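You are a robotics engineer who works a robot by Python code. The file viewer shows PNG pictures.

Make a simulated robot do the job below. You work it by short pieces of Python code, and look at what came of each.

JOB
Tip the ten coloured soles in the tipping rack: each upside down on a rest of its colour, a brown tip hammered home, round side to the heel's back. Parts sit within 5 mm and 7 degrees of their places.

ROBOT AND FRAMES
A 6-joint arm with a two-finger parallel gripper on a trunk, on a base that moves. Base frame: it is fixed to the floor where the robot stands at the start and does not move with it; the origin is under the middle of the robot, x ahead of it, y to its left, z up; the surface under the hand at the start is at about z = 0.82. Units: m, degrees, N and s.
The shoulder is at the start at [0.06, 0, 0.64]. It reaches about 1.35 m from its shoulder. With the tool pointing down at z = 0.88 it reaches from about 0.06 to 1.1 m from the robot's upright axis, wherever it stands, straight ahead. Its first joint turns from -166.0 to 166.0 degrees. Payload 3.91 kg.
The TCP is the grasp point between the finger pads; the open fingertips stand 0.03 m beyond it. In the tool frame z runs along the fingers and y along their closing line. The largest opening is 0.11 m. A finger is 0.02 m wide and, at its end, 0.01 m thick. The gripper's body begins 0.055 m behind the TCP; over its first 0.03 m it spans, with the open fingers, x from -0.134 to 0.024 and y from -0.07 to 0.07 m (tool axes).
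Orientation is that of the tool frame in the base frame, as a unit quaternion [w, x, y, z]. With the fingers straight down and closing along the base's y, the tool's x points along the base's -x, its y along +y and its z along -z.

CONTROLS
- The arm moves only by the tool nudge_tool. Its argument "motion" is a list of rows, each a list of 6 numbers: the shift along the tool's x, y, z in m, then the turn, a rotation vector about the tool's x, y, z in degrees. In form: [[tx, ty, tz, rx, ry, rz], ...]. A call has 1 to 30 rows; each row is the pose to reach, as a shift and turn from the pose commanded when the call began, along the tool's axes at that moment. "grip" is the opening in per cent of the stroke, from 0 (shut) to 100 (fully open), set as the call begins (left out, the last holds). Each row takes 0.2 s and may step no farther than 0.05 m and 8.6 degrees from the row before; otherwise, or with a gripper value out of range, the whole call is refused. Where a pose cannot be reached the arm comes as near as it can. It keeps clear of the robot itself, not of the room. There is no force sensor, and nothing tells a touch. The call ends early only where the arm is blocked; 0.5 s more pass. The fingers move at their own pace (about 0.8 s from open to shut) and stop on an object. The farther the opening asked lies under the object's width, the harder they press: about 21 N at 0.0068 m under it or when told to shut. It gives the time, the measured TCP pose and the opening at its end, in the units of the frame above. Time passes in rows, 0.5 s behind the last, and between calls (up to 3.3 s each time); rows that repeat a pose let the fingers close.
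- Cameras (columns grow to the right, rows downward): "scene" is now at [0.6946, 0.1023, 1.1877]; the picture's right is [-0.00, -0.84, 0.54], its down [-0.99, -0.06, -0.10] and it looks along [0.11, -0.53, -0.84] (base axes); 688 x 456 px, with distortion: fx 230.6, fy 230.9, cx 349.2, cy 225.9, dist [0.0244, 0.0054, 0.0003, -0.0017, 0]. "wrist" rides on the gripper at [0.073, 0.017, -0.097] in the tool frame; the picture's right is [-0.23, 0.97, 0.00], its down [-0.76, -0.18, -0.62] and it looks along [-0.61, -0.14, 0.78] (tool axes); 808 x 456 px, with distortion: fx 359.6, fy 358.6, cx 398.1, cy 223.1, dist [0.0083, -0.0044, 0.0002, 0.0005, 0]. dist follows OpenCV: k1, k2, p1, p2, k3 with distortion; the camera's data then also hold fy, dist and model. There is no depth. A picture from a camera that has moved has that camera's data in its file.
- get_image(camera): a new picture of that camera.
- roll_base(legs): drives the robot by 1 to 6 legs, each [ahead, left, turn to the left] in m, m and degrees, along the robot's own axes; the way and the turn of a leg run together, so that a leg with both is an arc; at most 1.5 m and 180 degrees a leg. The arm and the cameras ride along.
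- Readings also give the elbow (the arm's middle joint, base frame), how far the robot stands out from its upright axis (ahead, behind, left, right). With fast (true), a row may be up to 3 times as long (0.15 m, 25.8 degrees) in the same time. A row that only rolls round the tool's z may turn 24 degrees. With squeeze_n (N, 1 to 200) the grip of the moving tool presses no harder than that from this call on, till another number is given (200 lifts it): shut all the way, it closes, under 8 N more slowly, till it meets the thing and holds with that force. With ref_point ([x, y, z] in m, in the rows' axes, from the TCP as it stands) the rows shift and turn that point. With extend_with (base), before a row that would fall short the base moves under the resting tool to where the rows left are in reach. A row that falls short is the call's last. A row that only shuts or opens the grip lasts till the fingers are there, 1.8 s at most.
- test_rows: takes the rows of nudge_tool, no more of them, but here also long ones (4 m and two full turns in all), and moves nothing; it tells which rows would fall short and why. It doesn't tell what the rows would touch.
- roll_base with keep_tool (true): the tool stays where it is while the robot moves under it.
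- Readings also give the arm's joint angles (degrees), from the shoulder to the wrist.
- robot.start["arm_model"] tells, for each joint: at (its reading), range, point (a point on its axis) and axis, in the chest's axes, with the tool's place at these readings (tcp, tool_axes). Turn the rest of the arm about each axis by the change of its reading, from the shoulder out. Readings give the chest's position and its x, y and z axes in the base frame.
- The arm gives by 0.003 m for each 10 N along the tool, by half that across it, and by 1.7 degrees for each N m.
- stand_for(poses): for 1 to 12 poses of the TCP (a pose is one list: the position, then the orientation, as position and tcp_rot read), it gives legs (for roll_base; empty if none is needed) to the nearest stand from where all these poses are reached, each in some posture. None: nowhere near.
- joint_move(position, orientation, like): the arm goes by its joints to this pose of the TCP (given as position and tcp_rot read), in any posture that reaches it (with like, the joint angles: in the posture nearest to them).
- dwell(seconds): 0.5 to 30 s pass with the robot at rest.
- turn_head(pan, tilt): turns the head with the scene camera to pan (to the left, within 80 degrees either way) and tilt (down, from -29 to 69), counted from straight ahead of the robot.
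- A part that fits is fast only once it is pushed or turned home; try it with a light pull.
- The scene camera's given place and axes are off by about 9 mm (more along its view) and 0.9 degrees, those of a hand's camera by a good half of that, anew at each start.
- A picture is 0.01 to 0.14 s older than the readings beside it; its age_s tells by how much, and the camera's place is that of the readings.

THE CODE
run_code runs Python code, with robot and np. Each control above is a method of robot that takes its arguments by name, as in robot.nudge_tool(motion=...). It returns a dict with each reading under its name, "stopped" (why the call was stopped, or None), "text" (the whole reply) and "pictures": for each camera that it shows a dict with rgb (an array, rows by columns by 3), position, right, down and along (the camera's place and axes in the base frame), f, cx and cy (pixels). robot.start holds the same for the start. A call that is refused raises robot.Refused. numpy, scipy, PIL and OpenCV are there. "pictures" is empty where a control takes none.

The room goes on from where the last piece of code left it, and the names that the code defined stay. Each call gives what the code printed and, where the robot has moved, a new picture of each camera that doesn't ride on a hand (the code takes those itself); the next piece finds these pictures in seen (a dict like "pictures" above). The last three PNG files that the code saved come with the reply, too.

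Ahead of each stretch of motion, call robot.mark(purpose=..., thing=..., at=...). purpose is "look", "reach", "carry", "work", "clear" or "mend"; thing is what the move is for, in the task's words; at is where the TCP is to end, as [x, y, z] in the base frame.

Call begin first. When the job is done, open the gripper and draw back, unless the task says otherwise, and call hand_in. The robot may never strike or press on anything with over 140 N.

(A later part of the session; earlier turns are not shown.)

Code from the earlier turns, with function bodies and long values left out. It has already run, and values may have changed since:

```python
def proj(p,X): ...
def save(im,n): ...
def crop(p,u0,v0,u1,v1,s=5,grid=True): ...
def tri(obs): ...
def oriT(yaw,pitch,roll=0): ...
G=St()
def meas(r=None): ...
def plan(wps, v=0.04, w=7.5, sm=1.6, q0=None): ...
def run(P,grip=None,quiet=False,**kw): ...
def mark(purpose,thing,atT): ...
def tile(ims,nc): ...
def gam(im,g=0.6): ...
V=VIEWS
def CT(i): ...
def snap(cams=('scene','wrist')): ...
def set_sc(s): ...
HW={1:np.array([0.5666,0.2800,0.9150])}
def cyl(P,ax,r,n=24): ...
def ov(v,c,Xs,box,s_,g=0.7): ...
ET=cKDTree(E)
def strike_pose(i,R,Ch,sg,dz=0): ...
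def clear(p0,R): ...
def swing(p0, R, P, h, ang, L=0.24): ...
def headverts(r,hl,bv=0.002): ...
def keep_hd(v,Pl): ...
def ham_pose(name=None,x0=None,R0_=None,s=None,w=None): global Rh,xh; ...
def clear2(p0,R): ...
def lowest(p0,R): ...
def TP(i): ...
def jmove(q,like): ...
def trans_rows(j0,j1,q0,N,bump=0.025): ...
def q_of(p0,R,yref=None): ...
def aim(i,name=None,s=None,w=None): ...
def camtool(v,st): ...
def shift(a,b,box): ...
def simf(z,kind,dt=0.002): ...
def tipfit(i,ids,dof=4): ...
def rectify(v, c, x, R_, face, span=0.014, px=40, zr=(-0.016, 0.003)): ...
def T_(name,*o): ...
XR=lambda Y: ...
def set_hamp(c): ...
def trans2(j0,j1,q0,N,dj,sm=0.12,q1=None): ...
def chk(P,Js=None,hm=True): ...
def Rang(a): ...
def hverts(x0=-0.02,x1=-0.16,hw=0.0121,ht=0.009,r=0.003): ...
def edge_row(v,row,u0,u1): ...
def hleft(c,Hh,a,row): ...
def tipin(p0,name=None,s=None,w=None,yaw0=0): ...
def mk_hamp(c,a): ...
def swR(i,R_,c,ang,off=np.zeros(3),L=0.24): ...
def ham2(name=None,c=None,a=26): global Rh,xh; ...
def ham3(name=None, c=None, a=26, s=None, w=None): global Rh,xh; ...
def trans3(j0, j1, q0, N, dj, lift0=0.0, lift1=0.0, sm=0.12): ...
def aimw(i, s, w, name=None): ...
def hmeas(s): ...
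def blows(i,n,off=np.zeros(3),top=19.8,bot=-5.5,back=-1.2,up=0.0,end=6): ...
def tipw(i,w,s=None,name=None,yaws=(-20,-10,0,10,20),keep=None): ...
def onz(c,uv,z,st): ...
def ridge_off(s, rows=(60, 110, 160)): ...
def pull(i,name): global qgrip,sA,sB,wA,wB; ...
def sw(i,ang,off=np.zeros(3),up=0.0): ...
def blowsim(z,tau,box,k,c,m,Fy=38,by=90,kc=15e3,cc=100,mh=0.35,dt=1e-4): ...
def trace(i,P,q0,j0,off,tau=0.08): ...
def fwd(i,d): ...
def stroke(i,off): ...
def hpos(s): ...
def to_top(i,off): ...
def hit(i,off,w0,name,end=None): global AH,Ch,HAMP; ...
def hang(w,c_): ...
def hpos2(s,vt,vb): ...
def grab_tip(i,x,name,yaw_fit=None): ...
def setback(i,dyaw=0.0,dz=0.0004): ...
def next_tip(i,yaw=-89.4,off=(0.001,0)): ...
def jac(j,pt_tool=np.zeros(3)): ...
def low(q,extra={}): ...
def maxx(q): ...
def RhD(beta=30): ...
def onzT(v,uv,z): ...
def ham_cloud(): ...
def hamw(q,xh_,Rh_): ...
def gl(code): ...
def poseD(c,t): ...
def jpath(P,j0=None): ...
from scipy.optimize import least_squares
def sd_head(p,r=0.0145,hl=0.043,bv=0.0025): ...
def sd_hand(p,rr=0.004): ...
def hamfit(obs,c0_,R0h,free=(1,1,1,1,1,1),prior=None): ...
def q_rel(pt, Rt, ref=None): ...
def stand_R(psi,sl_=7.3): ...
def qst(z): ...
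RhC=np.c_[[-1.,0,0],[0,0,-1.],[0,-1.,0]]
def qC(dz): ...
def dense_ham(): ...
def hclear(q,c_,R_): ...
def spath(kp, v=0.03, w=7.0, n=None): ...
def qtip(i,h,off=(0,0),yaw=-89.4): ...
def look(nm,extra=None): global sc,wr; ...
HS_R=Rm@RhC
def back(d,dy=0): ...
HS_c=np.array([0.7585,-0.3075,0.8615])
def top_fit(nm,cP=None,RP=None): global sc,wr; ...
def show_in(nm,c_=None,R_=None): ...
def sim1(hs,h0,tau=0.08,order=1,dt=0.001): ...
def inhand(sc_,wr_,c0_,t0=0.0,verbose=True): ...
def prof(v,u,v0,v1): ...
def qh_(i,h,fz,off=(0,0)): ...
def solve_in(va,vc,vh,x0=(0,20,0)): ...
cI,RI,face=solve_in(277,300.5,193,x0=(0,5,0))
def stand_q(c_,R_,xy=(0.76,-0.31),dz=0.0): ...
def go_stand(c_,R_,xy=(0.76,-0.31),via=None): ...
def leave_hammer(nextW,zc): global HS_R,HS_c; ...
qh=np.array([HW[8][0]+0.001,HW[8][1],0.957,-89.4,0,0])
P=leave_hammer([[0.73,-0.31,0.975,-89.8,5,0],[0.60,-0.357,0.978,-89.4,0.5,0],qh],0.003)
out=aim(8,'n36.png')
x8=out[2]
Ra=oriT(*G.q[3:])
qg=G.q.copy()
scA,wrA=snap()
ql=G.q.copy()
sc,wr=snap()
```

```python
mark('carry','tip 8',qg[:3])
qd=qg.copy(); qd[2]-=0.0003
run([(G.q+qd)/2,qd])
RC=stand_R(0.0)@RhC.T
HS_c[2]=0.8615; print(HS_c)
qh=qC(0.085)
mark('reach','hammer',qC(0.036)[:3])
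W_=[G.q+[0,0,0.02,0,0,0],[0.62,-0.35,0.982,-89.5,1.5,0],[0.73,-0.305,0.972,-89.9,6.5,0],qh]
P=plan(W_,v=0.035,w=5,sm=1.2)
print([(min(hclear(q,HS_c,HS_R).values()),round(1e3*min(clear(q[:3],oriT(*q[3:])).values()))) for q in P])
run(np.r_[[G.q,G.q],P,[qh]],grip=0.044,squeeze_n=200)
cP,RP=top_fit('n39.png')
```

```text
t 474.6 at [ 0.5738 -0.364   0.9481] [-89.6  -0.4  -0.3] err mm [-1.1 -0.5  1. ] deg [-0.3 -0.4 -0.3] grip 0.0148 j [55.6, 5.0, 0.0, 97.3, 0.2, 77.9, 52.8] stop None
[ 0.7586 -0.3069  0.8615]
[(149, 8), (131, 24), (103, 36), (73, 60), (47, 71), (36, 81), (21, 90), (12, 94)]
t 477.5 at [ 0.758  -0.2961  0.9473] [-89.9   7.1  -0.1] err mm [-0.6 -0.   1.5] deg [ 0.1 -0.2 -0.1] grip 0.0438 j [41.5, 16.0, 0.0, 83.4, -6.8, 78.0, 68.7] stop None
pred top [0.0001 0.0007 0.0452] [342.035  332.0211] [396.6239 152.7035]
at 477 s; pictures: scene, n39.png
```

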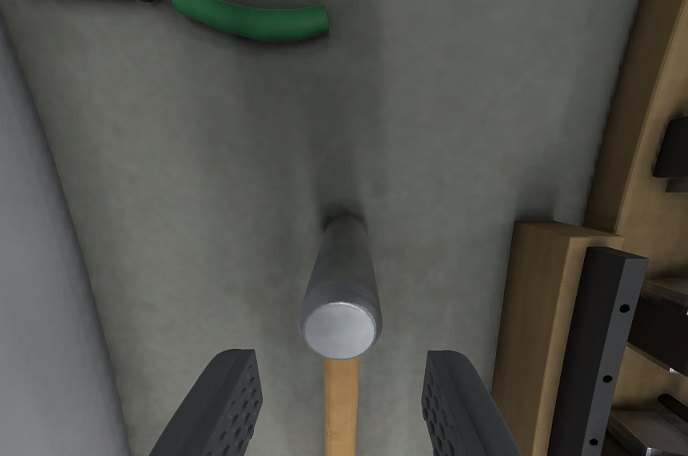

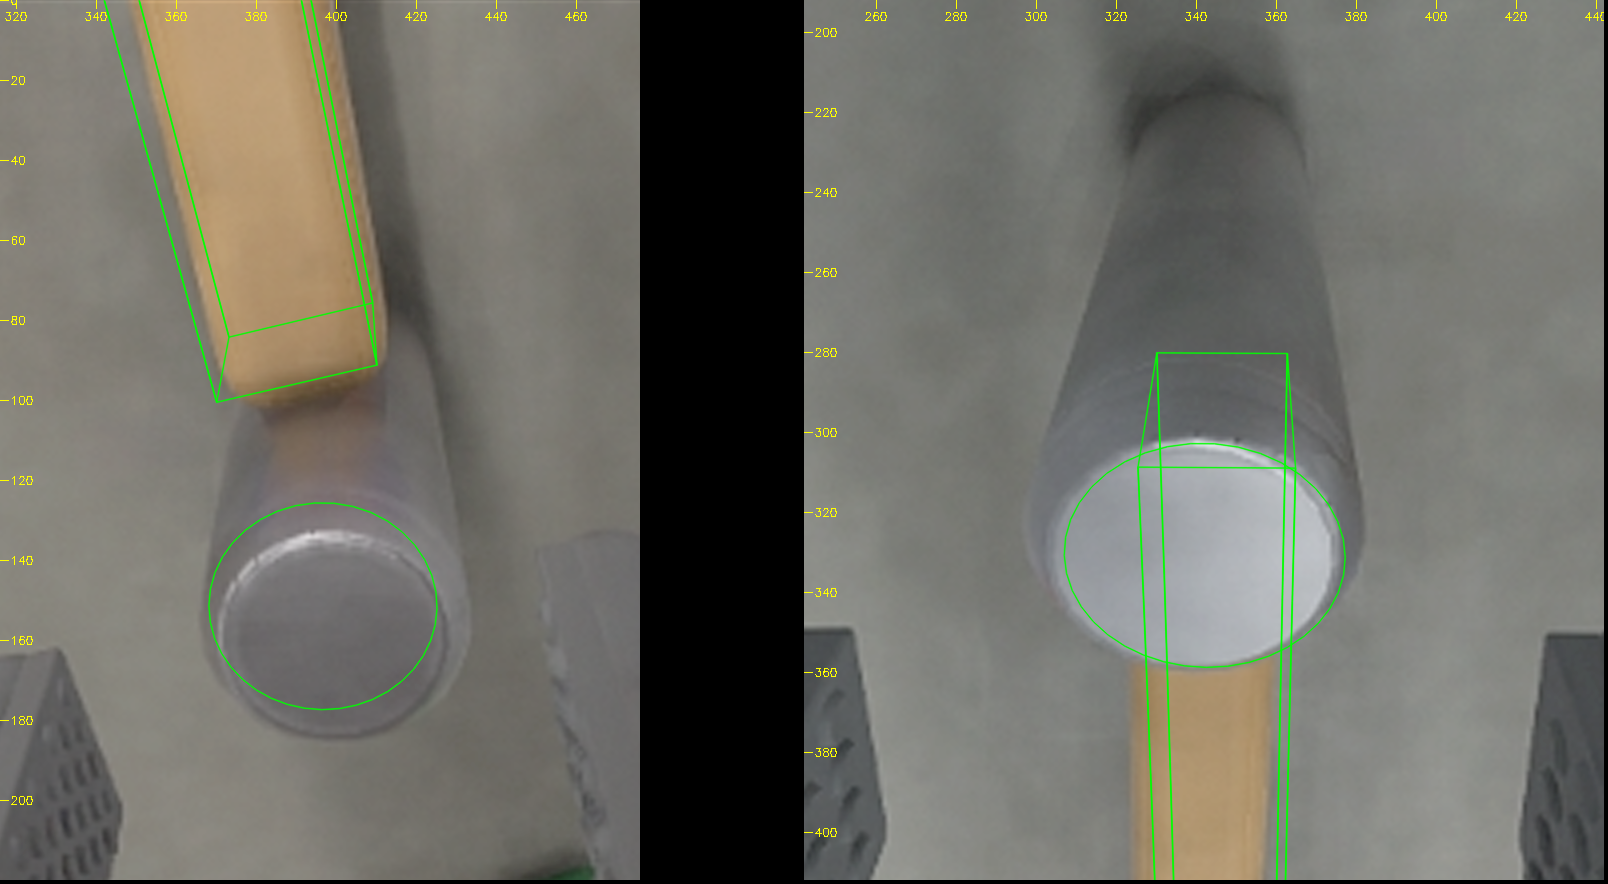

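```python
box=np.array([[0.555,0.28,0.95],[0.58,0.28,0.95],[0.58,0.54,0.95],[0.555,0.54,0.95]])
cand=[]
for i,v in enumerate(V):
    try:
        uv=proj(v,np.array([[0.567,0.36,0.89],[0.567,0.54,0.89]]))
        if (uv[:,0]>20).all() and (uv[:,0]<v['rgb'].shape[1]-20).all() and (uv[:,1]>20).all() and (uv[:,1]<330).all(): cand.append((i,v['cam'],np.round(v['position'],2).tolist()))
    except Exception: pass
print(cand)
sel=[cand[0][0],cand[len(cand)//2][0],cand[-3][0],cand[-1][0]]
save(tile([ov(V[i],V[i],[box],(0,0,808,456),1.15) for i in sel],2),'n40.png'); print(sel)
```

```text
[(1, 'wrist', [0.42, 0.33, 1.24]), (3, 'scene', [0.56, 0.36, 1.17]), (4, 'wrist', [0.42, 0.33, 1.24]), (5, 'scene', [0.69, 0.22, 1.11])]
[1, 4, 3, 5]
at 477 s; pictures: n40.png
```

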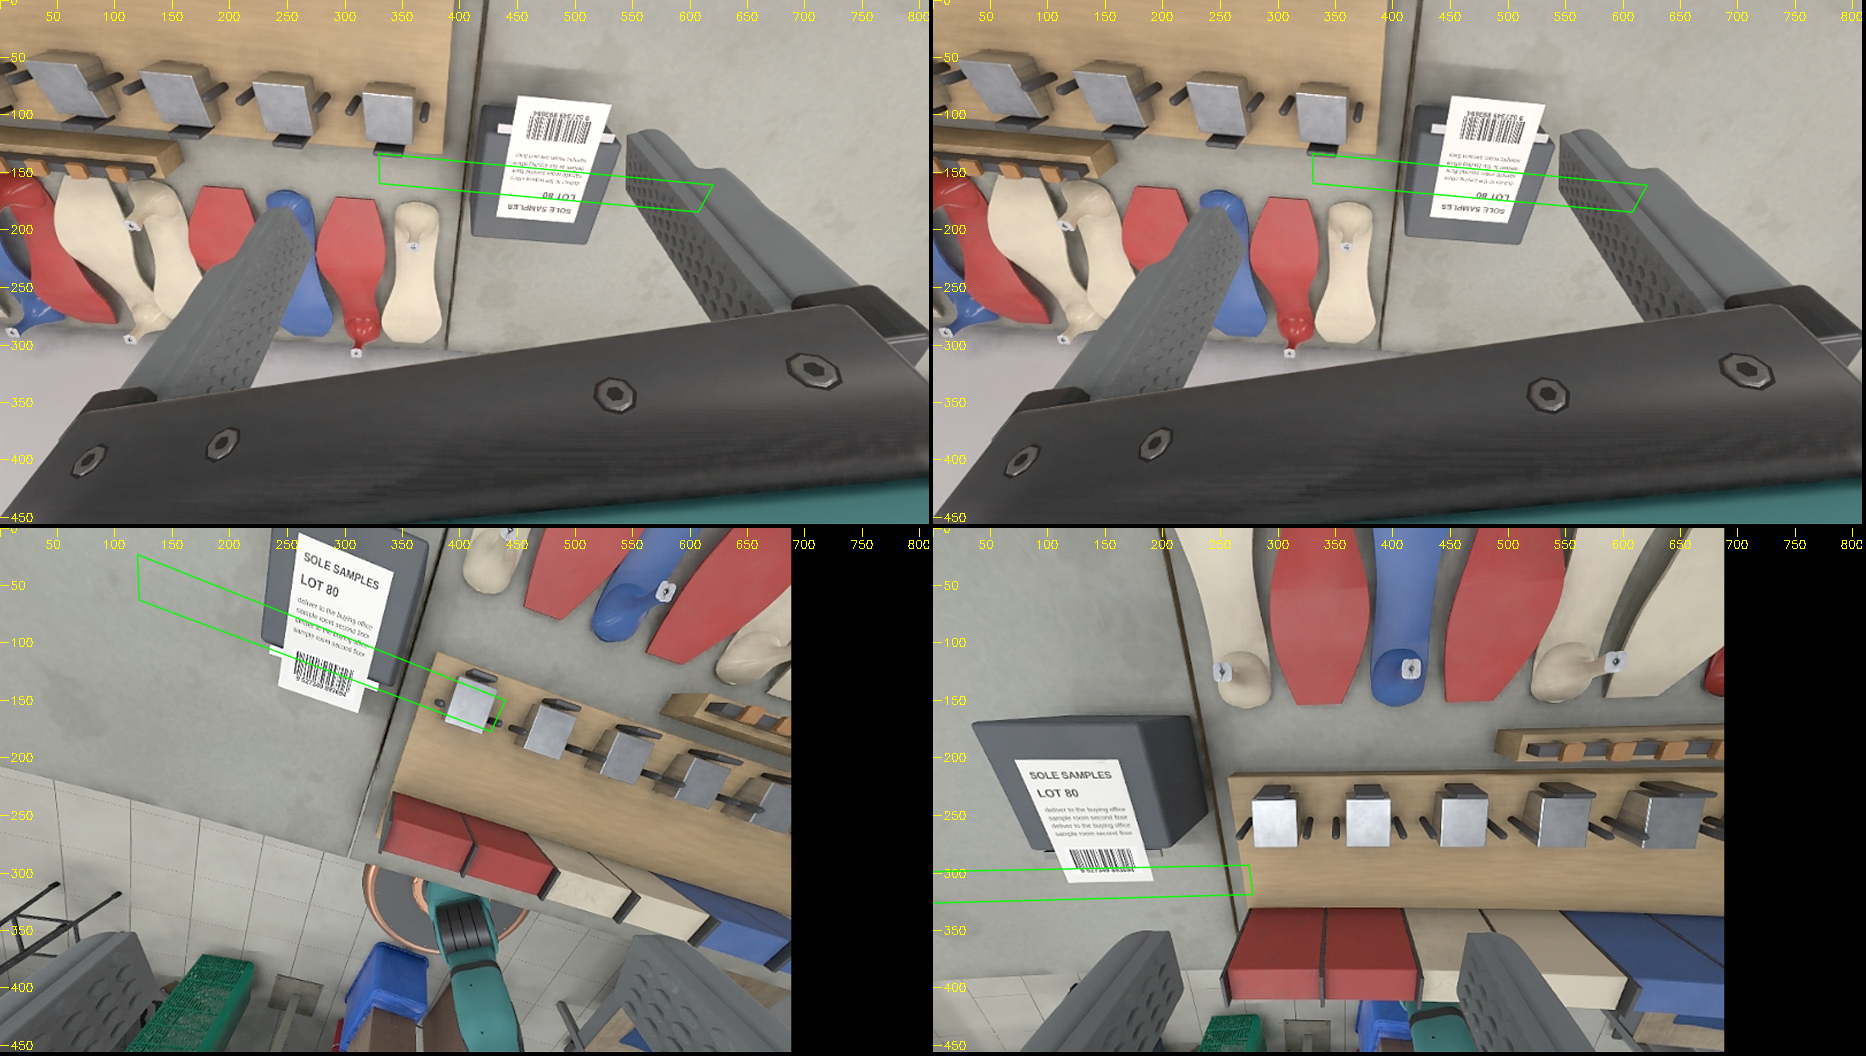

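```python
for a,b in [((263,6),(71,202)),((342.6,38),(161,201)),((311,160),(191,307)),((241.7,137),(117,308))]:
    print(tri([(V[3],a),(V[5],b)]))
def take_top(us,uw,TOPZ=-0.004):
    t_,e_=tri([(CT(sc),us),(CT(wr),uw)]); print(t_,e_)
    pm,Rm=meas()
    pt=pm+Rm@t_-RC@np.array([0,0,TOPZ])
    qg=q_of(pt,RC,-90); qg[:3]+=[0.0008,0,-0.0008]
    run(np.r_[plan([qg],v=0.022),[qg]])
take_top((339.5,330.5),(400,159.5))
sc,wr=snap(); set_sc(sc)
cC=np.array([0,0,-0.004+0.0413]); show_in('n41.png')
```

```text
(array([0.6408, 0.4661, 0.8992]), [array([0.2, 0.7]), array([-0.7, -0.3])])
(array([0.6427, 0.3916, 0.8985]), [array([0.5, 1.7]), array([-1.5, -0.9])])
(array([0.5275, 0.3903, 0.9001]), [array([0.6, 1.1]), array([-1.1, -0.7])])
(array([0.5259, 0.4671, 0.8982]), [array([0.5, 0.8]), array([-1. , -0.4])])
[-0.0024  0.0015  0.0433] [array([-0.3, -0. ]), array([-0.2,  0. ])]
t 478.6 at [ 0.7589 -0.3039  0.9009] [-89.9   7.1  -0.1] err mm [-1.3  0.5  1. ] deg [ 0.1 -0.2 -0.1] grip 0.0438 j [42.0, 16.9, 0.0, 86.9, -6.8, 73.5, 68.7] stop None
at 479 s; pictures: scene, n41.png
```

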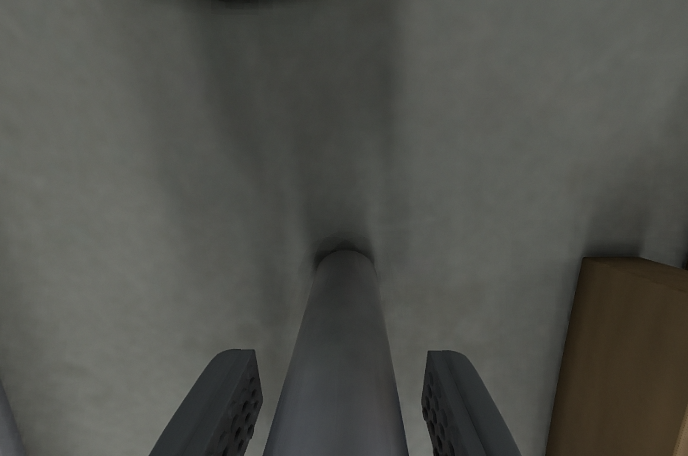

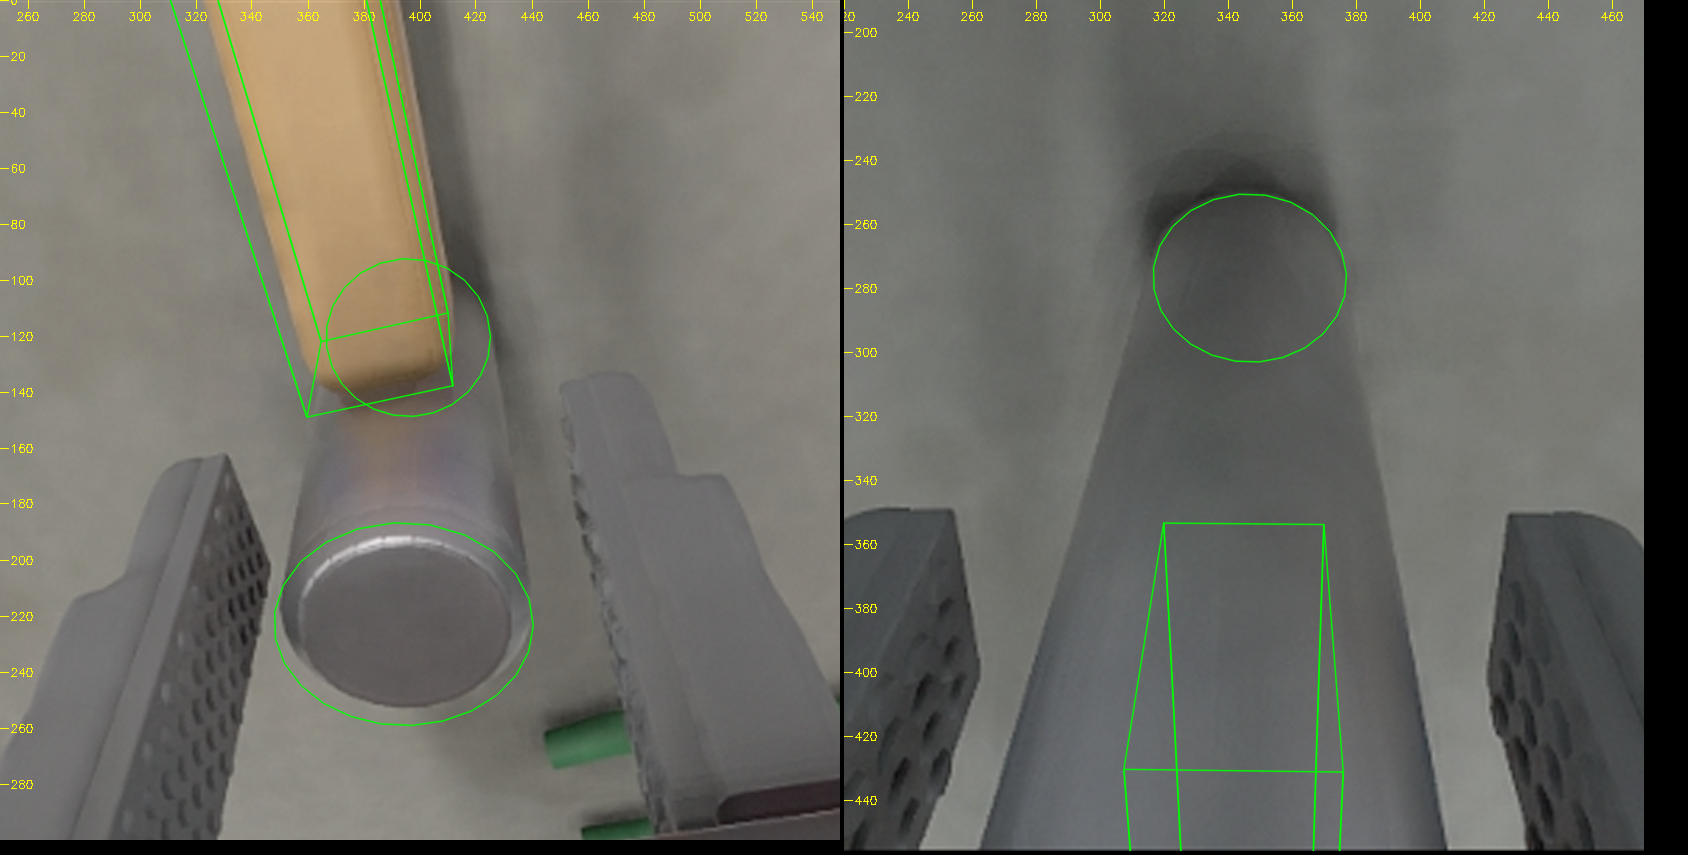

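```python
def auto_in(nm=None,zguess=None):
    global cI,RI,face
    pred,pose=inhand(sc,wr,cC)
    g=wr['rgb'].astype(float)
    zg=(cI[2]*1e3 if zguess is None else zguess)
    a,b,c,h=pred([0,zg,0])
    u=int(round(a[0]))-2; v0=int(a[1])-8; v1=min(int(a[1])+55,303)
    L=g[v0-4:v1+4,u-4:u+5].mean((1,2)); rid=L[4:-4]-np.maximum(L[:-8],L[8:])
    k=rid.argmax(); w_=np.clip(rid[max(k-2,0):k+3],0,None); va=v0+(np.arange(max(k-2,0),max(k-2,0)+len(w_))*w_).sum()/w_.sum()
    zs=np.arange(-14,42,0.5); z1=zs[np.argmin([abs(pred([0,z,0])[0][1]+3.9-va) for z in zs])]
    a,b,c,h=pred([0,z1,0])
    v0=int(h[1]+7)-10; S=(g[v0:v0+22,381:388,0]-g[v0:v0+22,381:388,2]).mean(1); d=-(S[2:]-S[:-2]); k=d.argmax(); vh=v0+1+k+1.0
    gs=sc['rgb'].astype(float); v0=int(c[1]-0.9)-6; uc=int(c[0])
    Pq=gs[v0:v0+14,uc-4:uc+5].mean(1); d=np.linalg.norm(Pq[2:]-Pq[:-2],axis=1); k=d.argmax(); w_=d[max(k-1,0):k+2]; vc=v0+1+(np.arange(max(k-1,0),max(k-1,0)+len(w_))*w_).sum()/w_.sum()+0.5
    print('va %.1f vc %.1f vh %.1f'%(va+0.5,vc,vh),end=' ')
    cI,RI,face=solve_in(va+0.5,vc,vh,x0=(0,z1,0))
    if nm:
        save(tile([gam(crop(wr,320,int(h[1])-30,470,int(h[1])+150,4.4),0.7),gam(crop(sc,260,70,440,340,2.93),0.7)],2),nm)
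run([G.q]*3,grip=0)
FZ=0.0795; cC=np.array([0,0,FZ-0.0413]); cI=cC.copy()
qh=qh_(1,0.094,FZ,(0.0008,0))
mark('carry','hammer',qh[:3])
qa=G.q.copy(); qa[2]+=0.025; qa[0]-=0.002; qa[1]+=0.004; qa[4]=6
W_=[qa,[0.73,-0.26,1.0,-89.7,3,0],[0.65,-0.08,1.06,-89.4,0.5,0],[0.58,0.2,1.09,-89.4,0,0],qh]
P=plan(W_,v=0.042,w=5)
print(len(P),[round(1e3*ET.query(hamw(q,cC,RhC))[0].min()) for q in P])
run(np.r_[P,[qh]])
sc,wr=snap(); set_sc(sc)
auto_in('n42.png')
```

```text
t 479.6 at [ 0.759  -0.3037  0.9007] [-89.9   7.1  -0.1] err mm [-1.1  0.7  0.8] deg [ 0.1 -0.2 -0.1] grip 0.0289 j [42.0, 16.9, 0.0, 86.9, -6.9, 73.5, 68.7] stop None
19 [99, 92, 82, 79, 77, 78, 83, 87, 81, 83, 76, 80, 78, 80, 84, 87, 93, 91, 92]
t 484.6 at [0.5674 0.2801 1.0963] [-89.6  -0.1  -0.1] err mm [0.  0.1 2.3] deg [-0.2 -0.1 -0.1] grip 0.0289 j [-8.1, -2.2, 0.0, 89.8, 0.1, 92.3, 116.6] stop None
va 193.2 vc 249.6 vh 140.0 x,z,tilt [ 0.1 41.5  1.7] face [ 1.3  0.  82.8] gap 55.0 [-0.1  0.   0.1  0.3]
at 485 s; pictures: scene, n42.png
```

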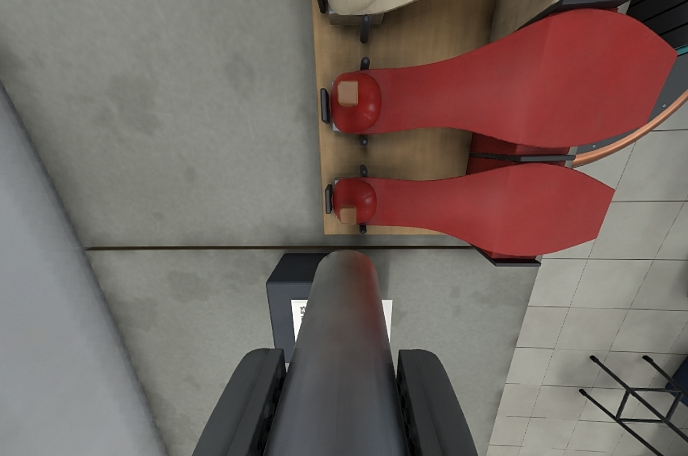

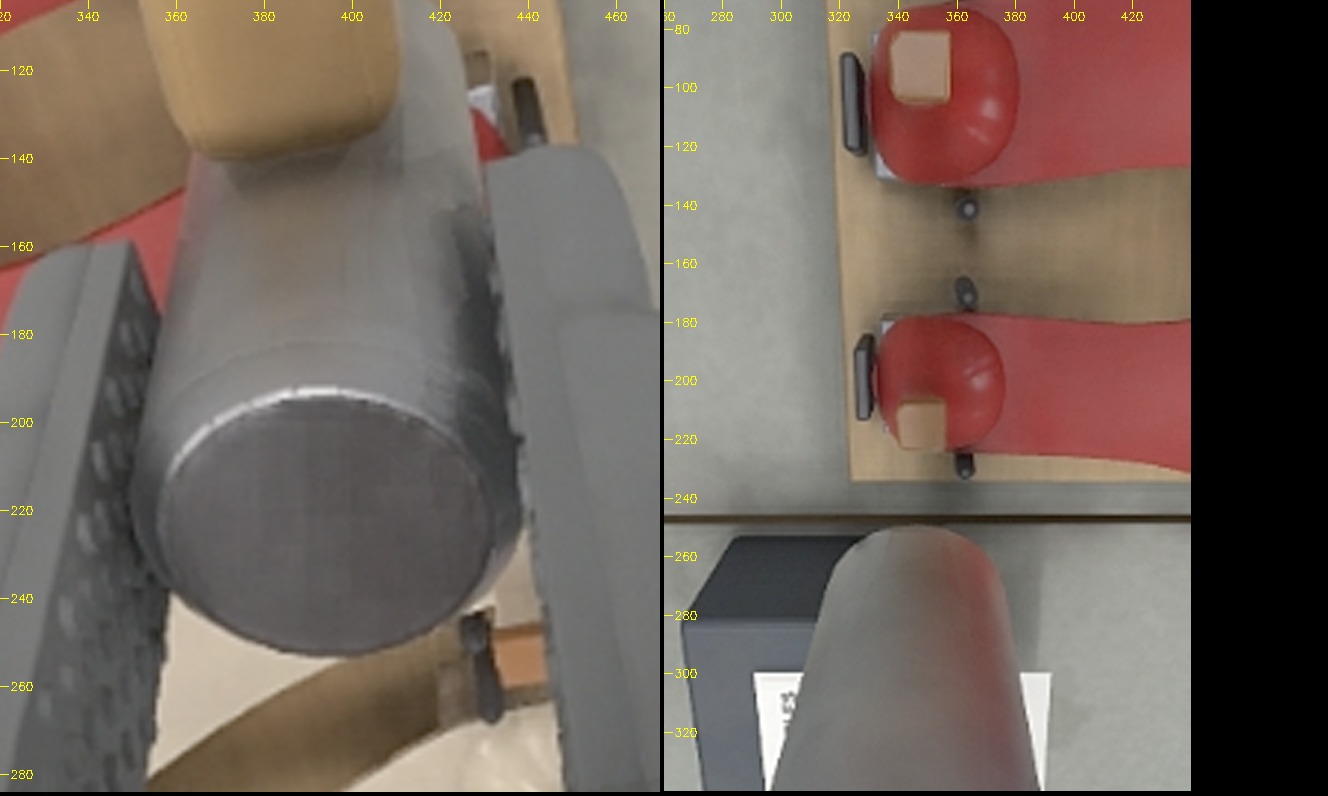

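```python
def solve_in(va,vc,vh,x0=(0,20,0)):
    pred,pose=inhand(sc,wr,cC)
    def f(x):
        a,b,c,h=pred(x); return [a[1]+3.9-va,c[1]-0.9-vc,(h[1]+7-vh)*0.6,x[2]*0.6,x[0]*0.3]
    o=least_squares(f,x0,jac=lambda x:np.array([(np.array(f(x+0.2*e))-f(x-0.2*e))/0.4 for e in np.eye(3)]).T)
    c,R_=pose(o.x); face=c-R_[:,1]*0.0413
    print('x,z,tilt',np.round(o.x,1),'face',np.round(face*1e3,1),'gap',round(o.x[1]-41.3+54.8,1),np.round(o.fun,1))
    return c,R_,face
auto_in()
BL={}
def blows(i,n=3,d=0.054,off=(0.0006,0.0)):
    fz=face[2]; o=(off[0],off[1]-face[0])
    top=qh_(i,0.094,fz,o); rows=[]
    for k in range(n):
        if k>0 or np.linalg.norm(top[:3]-G.q[:3])>0.003: rows.append(top)
        rows+= [qh_(i,-d-0.0005*k,fz,o),top]
    mark('work','hammer tip %d home'%i,qh_(i,0,fz,o)[:3])
    run(np.array(rows),fast=True)
def after(i):
    global sc,wr
    z0=face[2]; sc,wr=snap(); set_sc(sc); auto_in()
    print('tip',i,'slide',round((z0-face[2])*1e3,1)); BL[i]=BL.get(i,[])+[round((z0-face[2])*1e3,1)]
    u,v=proj(sc,TP(i)); u0,v0=proj(scB,TP(i))
    save(tile([gam(crop(scB,u0-40,v0-50,u0+40,v0+30,7),0.7),gam(crop(sc,u-40,v-50,u+40,v+30,7),0.7),gam(crop(wr,320,100,470,320,2.545),0.7)],3),'b%d_%d.png'%(i,len(BL[i])))
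scB=sc
blows(1); after(1)
```

```text
va 193.2 vc 249.6 vh 140.0 x,z,tilt [ 0.1 40.2  0.6] face [ 0.5  0.  81.5] gap 53.7 [-0.2  0.1  0.5  0.4  0. ]
t 487.0 at [0.5686 0.2777 1.0971] [-89.6  -0.1  -0.1] err mm [ 1.4 -1.8  1.1] deg [-0.2 -0.1 -0.1] grip 0.0289 j [-7.7, -2.1, 0.0, 89.5, 0.1, 92.5, 116.2] stop None
va 207.1 vc 259.4 vh 150.0 x,z,tilt [ 0.6 31.2 -0.1] face [ 0.6  0.  72.5] gap 44.7 [ 0.  -0.  -0.  -0.   0.2]
tip 1 slide 9.0
at 487 s; pictures: scene, b1_1.png
```

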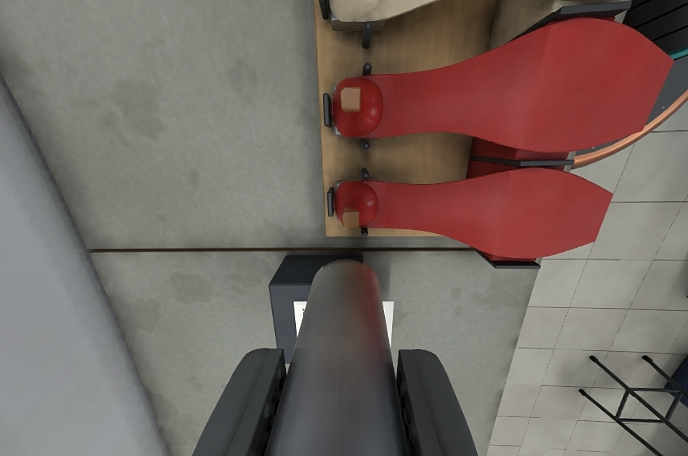

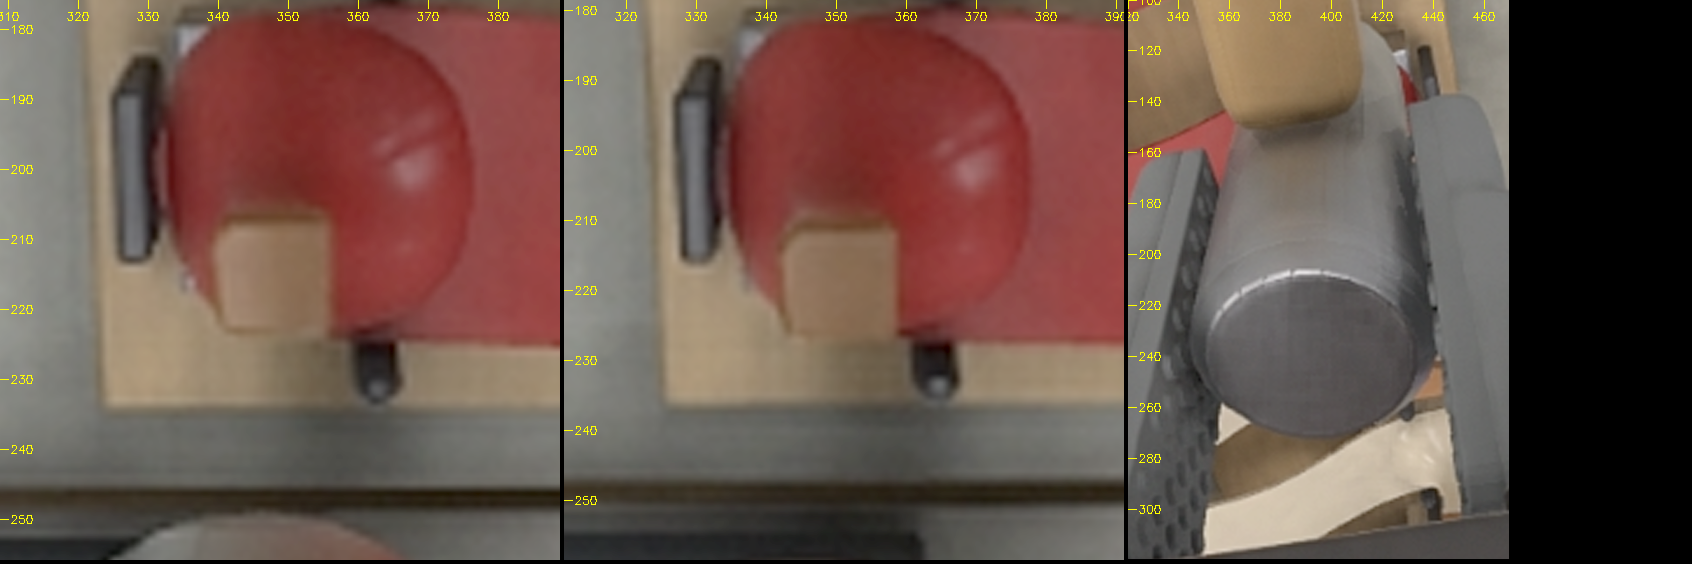

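```python
def blows(i,n=3,d=0.054,off=(0.0006,0.0)):
    fz=face[2]; o=(off[0],off[1]-face[0])
    assert fz-0.0278>0.0185, 'too little slide left'
    top=qh_(i,0.094,fz,o); rows=[]
    if np.linalg.norm(top[:3]-G.q[:3])>0.02: rows+=[G.q*0.45+top*0.55,top,top]
    for k in range(n):
        if k>0: rows.append(top)
        rows+= [qh_(i,-d-0.0005*k,fz,o),top]
    mark('work','hammer tip %d home'%i,qh_(i,0,fz,o)[:3])
    run(np.array(rows),fast=True)
for i in (2,3):
    scB=sc; blows(i); after(i)
```

```text
t 490.0 at [0.5685 0.1836 1.0886] [-89.6  -0.1  -0.1] err mm [ 1.  -1.8  1.6] deg [-0.2 -0.1 -0.1] grip 0.0289 j [1.3, -5.6, 0.0, 94.1, 0.1, 91.4, 107.3] stop None
va 221.0 vc 267.5 vh 159.0 x,z,tilt [ 0.7 24.5 -0.2] face [ 0.5  0.  65.8] gap 38.0 [ 0.1 -0.  -0.2 -0.1  0.2]
tip 2 slide 6.7
t 493.3 at [0.5641 0.0927 1.0823] [-89.6  -0.2  -0.1] err mm [-5.2 -3.1  2. ] deg [-0.2 -0.2 -0.1] grip 0.0289 j [10.7, -8.0, 0.0, 97.0, 0.1, 90.9, 97.8] stop None
va 234.0 vc 277.2 vh 167.0 x,z,tilt [ 1.2 18.2 -0.5] face [ 0.9  0.  59.5] gap 31.7 [ 0.2 -0.1 -0.3 -0.3  0.4]
tip 3 slide 6.3
at 493 s; pictures: scene, b2_1.png, b3_1.png
```

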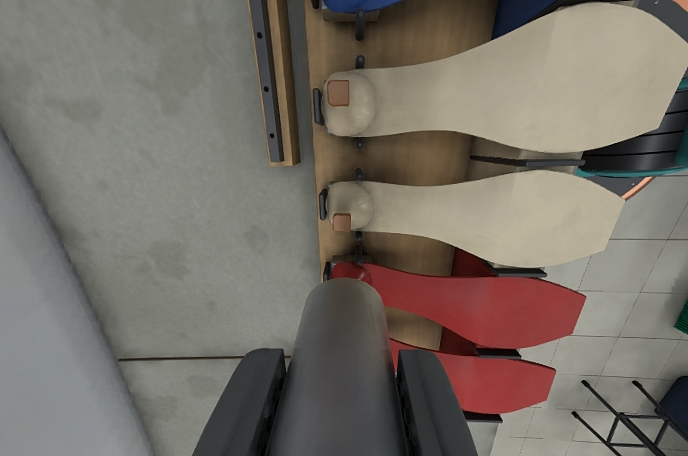

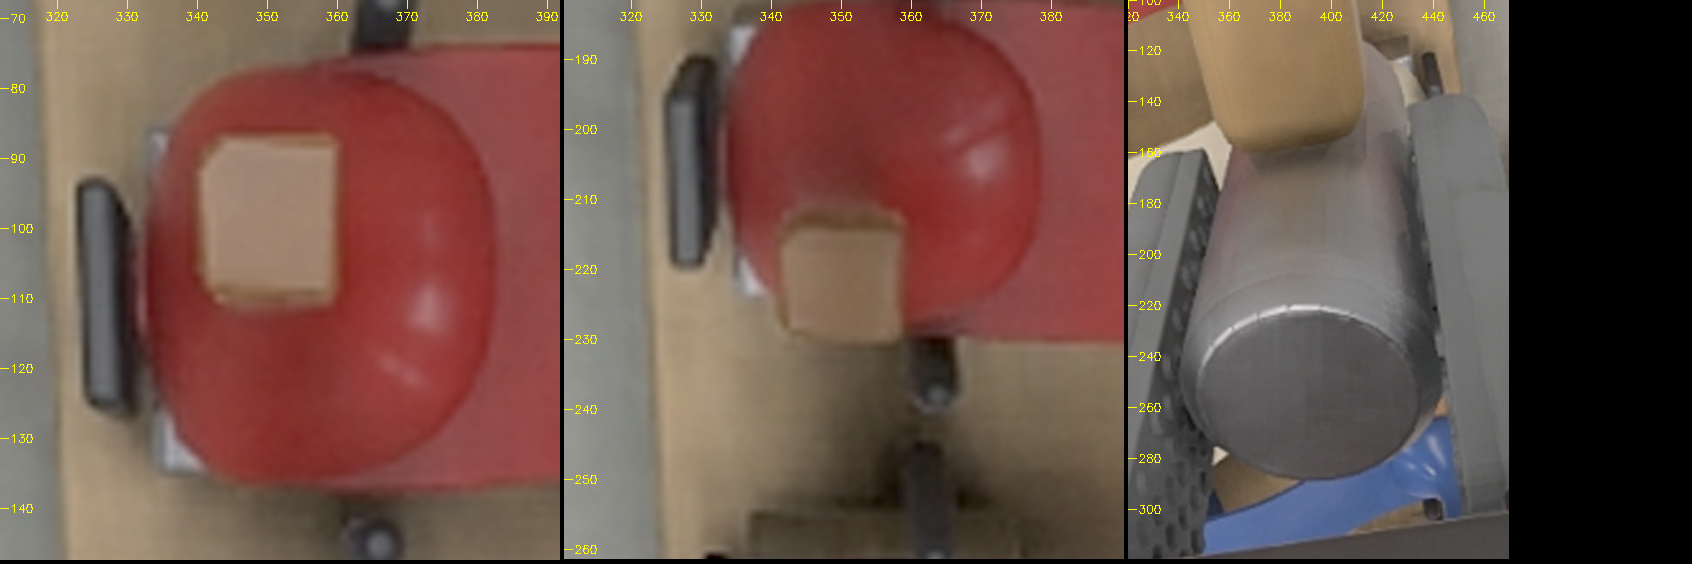

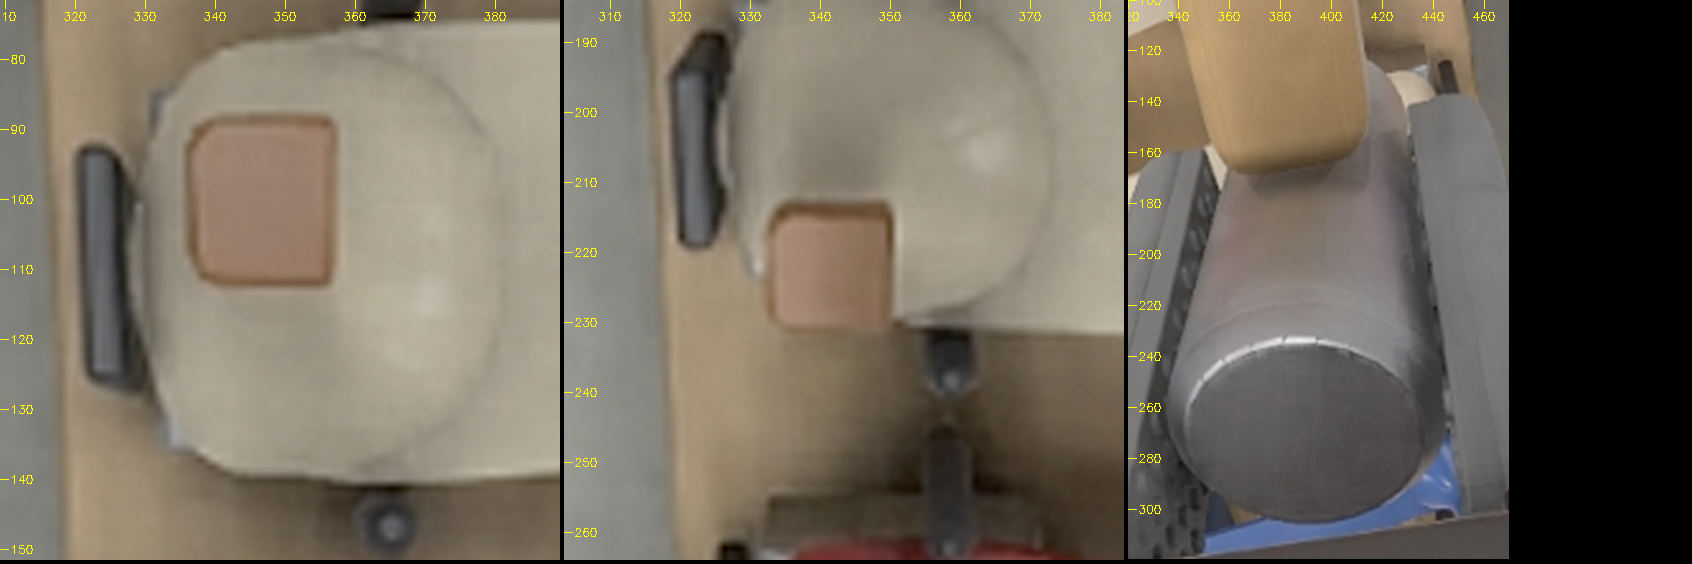

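```python
for i in (4,5):
    scB=sc; blows(i,d=0.055); after(i)
```

```text
t 496.3 at [ 0.571  -0.0021  1.0703] [-89.6  -0.2  -0.1] err mm [-0.6 -3.9 -3.7] deg [-0.2 -0.2 -0.1] grip 0.0286 j [21.5, -7.9, 0.0, 98.2, 0.1, 89.7, 87.0] stop None
va 257.8 vc 284.6 vh 180.0 x,z,tilt [-0.2 12.3  0.8] face [ 0.4  0.  53.6] gap 25.8 [-0.3  0.1  0.7  0.5 -0.1]
tip 4 slide 5.9
t 499.2 at [ 0.5646 -0.0895  1.0699] [-89.6  -0.2  -0.1] err mm [-6.3 -1.1  1.8] deg [-0.2 -0.2 -0.1] grip 0.0286 j [31.2, -7.4, 0.0, 97.9, 0.1, 89.5, 77.3] stop None
va 271.9 vc 290.0 vh 187.0 x,z,tilt [-0.7  8.9  1.5] face [ 0.4  0.  50.1] gap 22.4 [-0.7  0.3  1.5  0.9 -0.2]
tip 5 slide 3.4
at 499 s; pictures: scene, b4_1.png, b5_1.png
```

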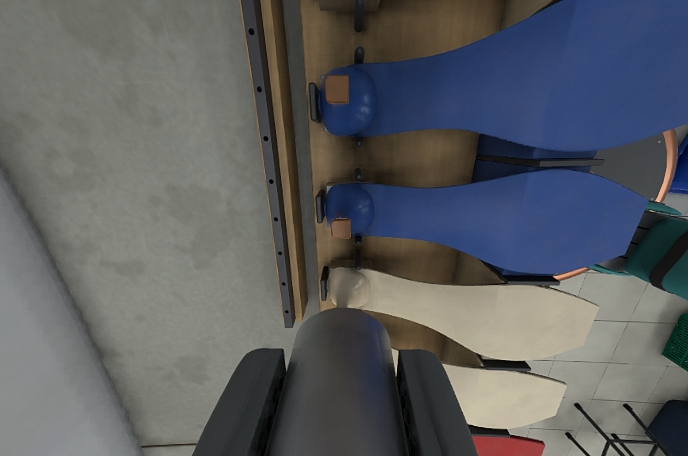

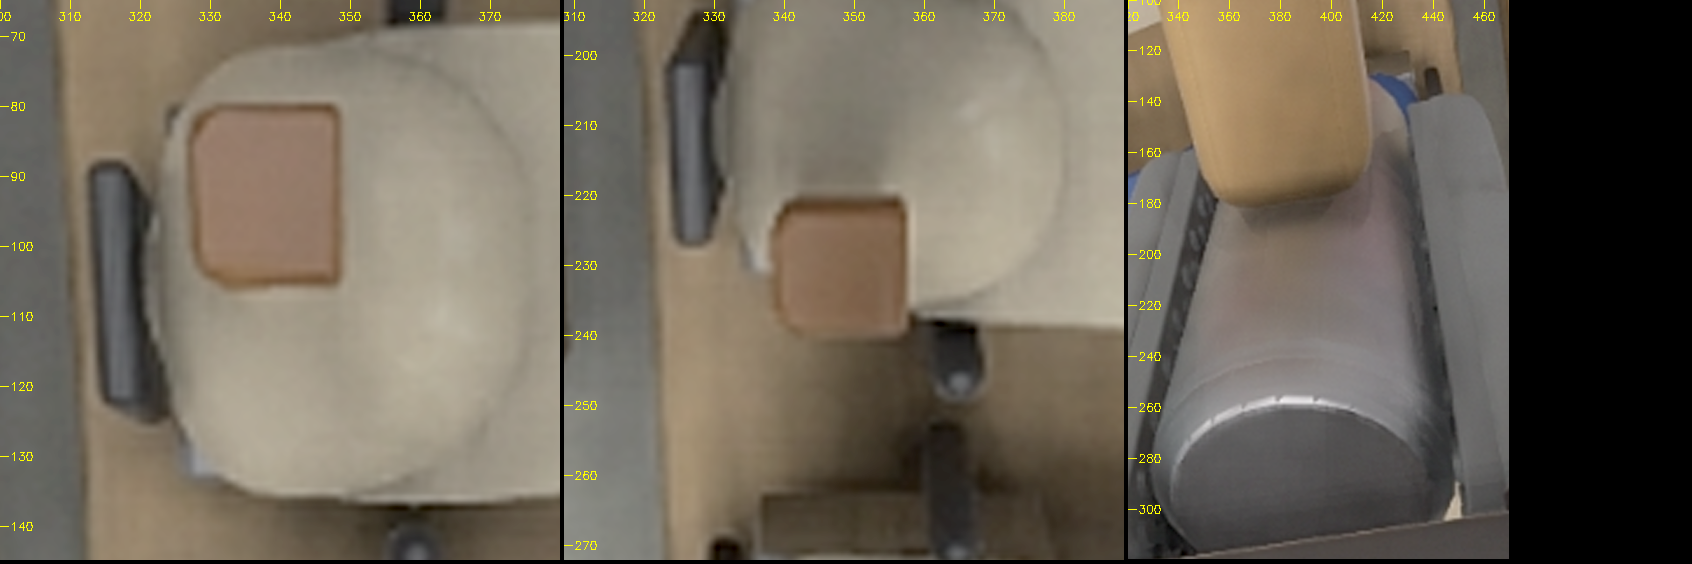

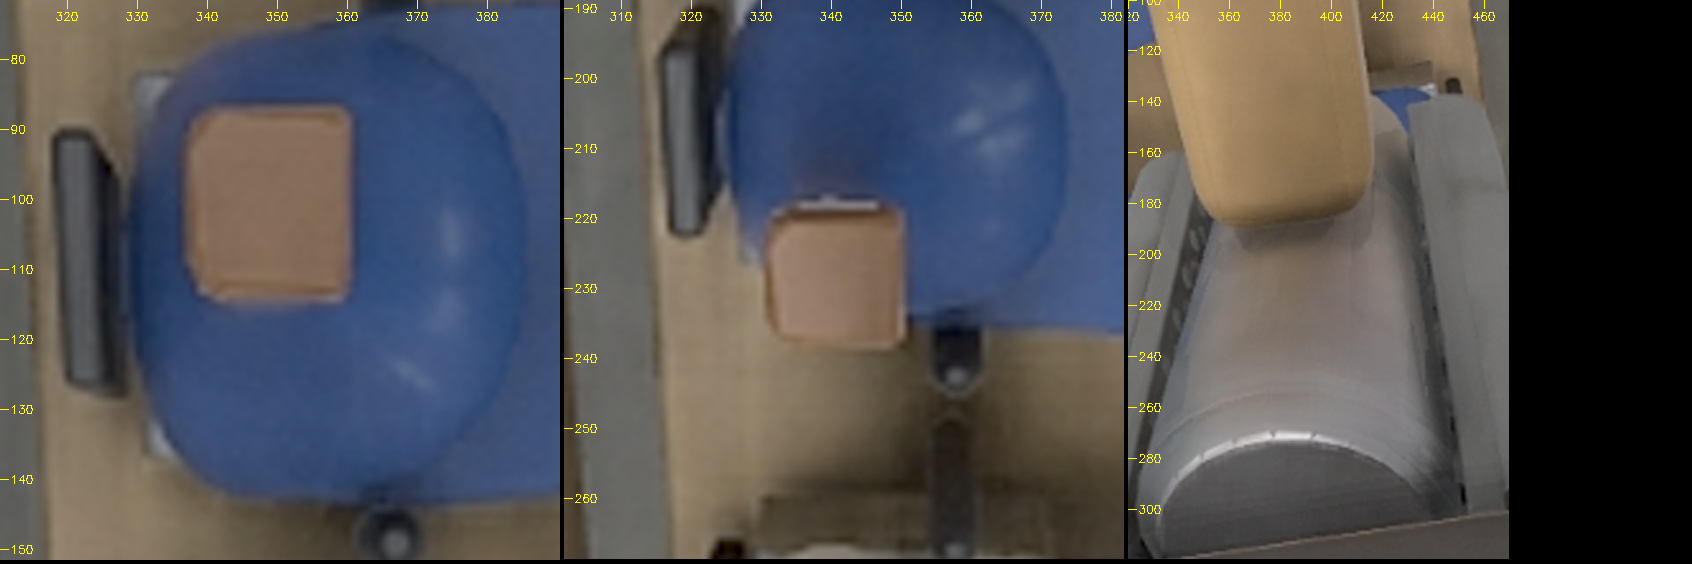

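```python
save(tile([gam(crop(sc,280,270,410,380,7),0.7),gam(crop(V[sc['id']-2],280,270,410,380,7),0.7)],2),'n43.png')
def solve_in2(va,vc,vh,x0=(0,20,0)):
    pred,pose=inhand(sc,wr,cC)
    def f(x):
        a,b,c,h=pred(x); return [a[1]+3.9-va,c[1]-0.9-vc,(h[1]+7-vh)*0.8,x[2]*0.1,x[0]*0.1]
    o=least_squares(f,x0,jac=lambda x:np.array([(np.array(f(x+0.2*e))-f(x-0.2*e))/0.4 for e in np.eye(3)]).T)
    c,R_=pose(o.x); face=c-R_[:,1]*0.0413
    print('x,z,tilt',np.round(o.x,1),'face',np.round(face*1e3,1),'gap',round(o.x[1]-41.3+54.8,1),np.round(o.fun,1))
    return c,R_,face
c_,R_,f_=solve_in2(271.9,308,187,(0,5,3))
show_in('n44.png',c_,R_)
```

```text
x,z,tilt [ 2.9  3.2 -0.6] face [ 2.4  0.  44.5] gap 16.7 [ 0.  -0.  -0.  -0.1  0.3]
at 499 s; pictures: n43.png, n44.png
```

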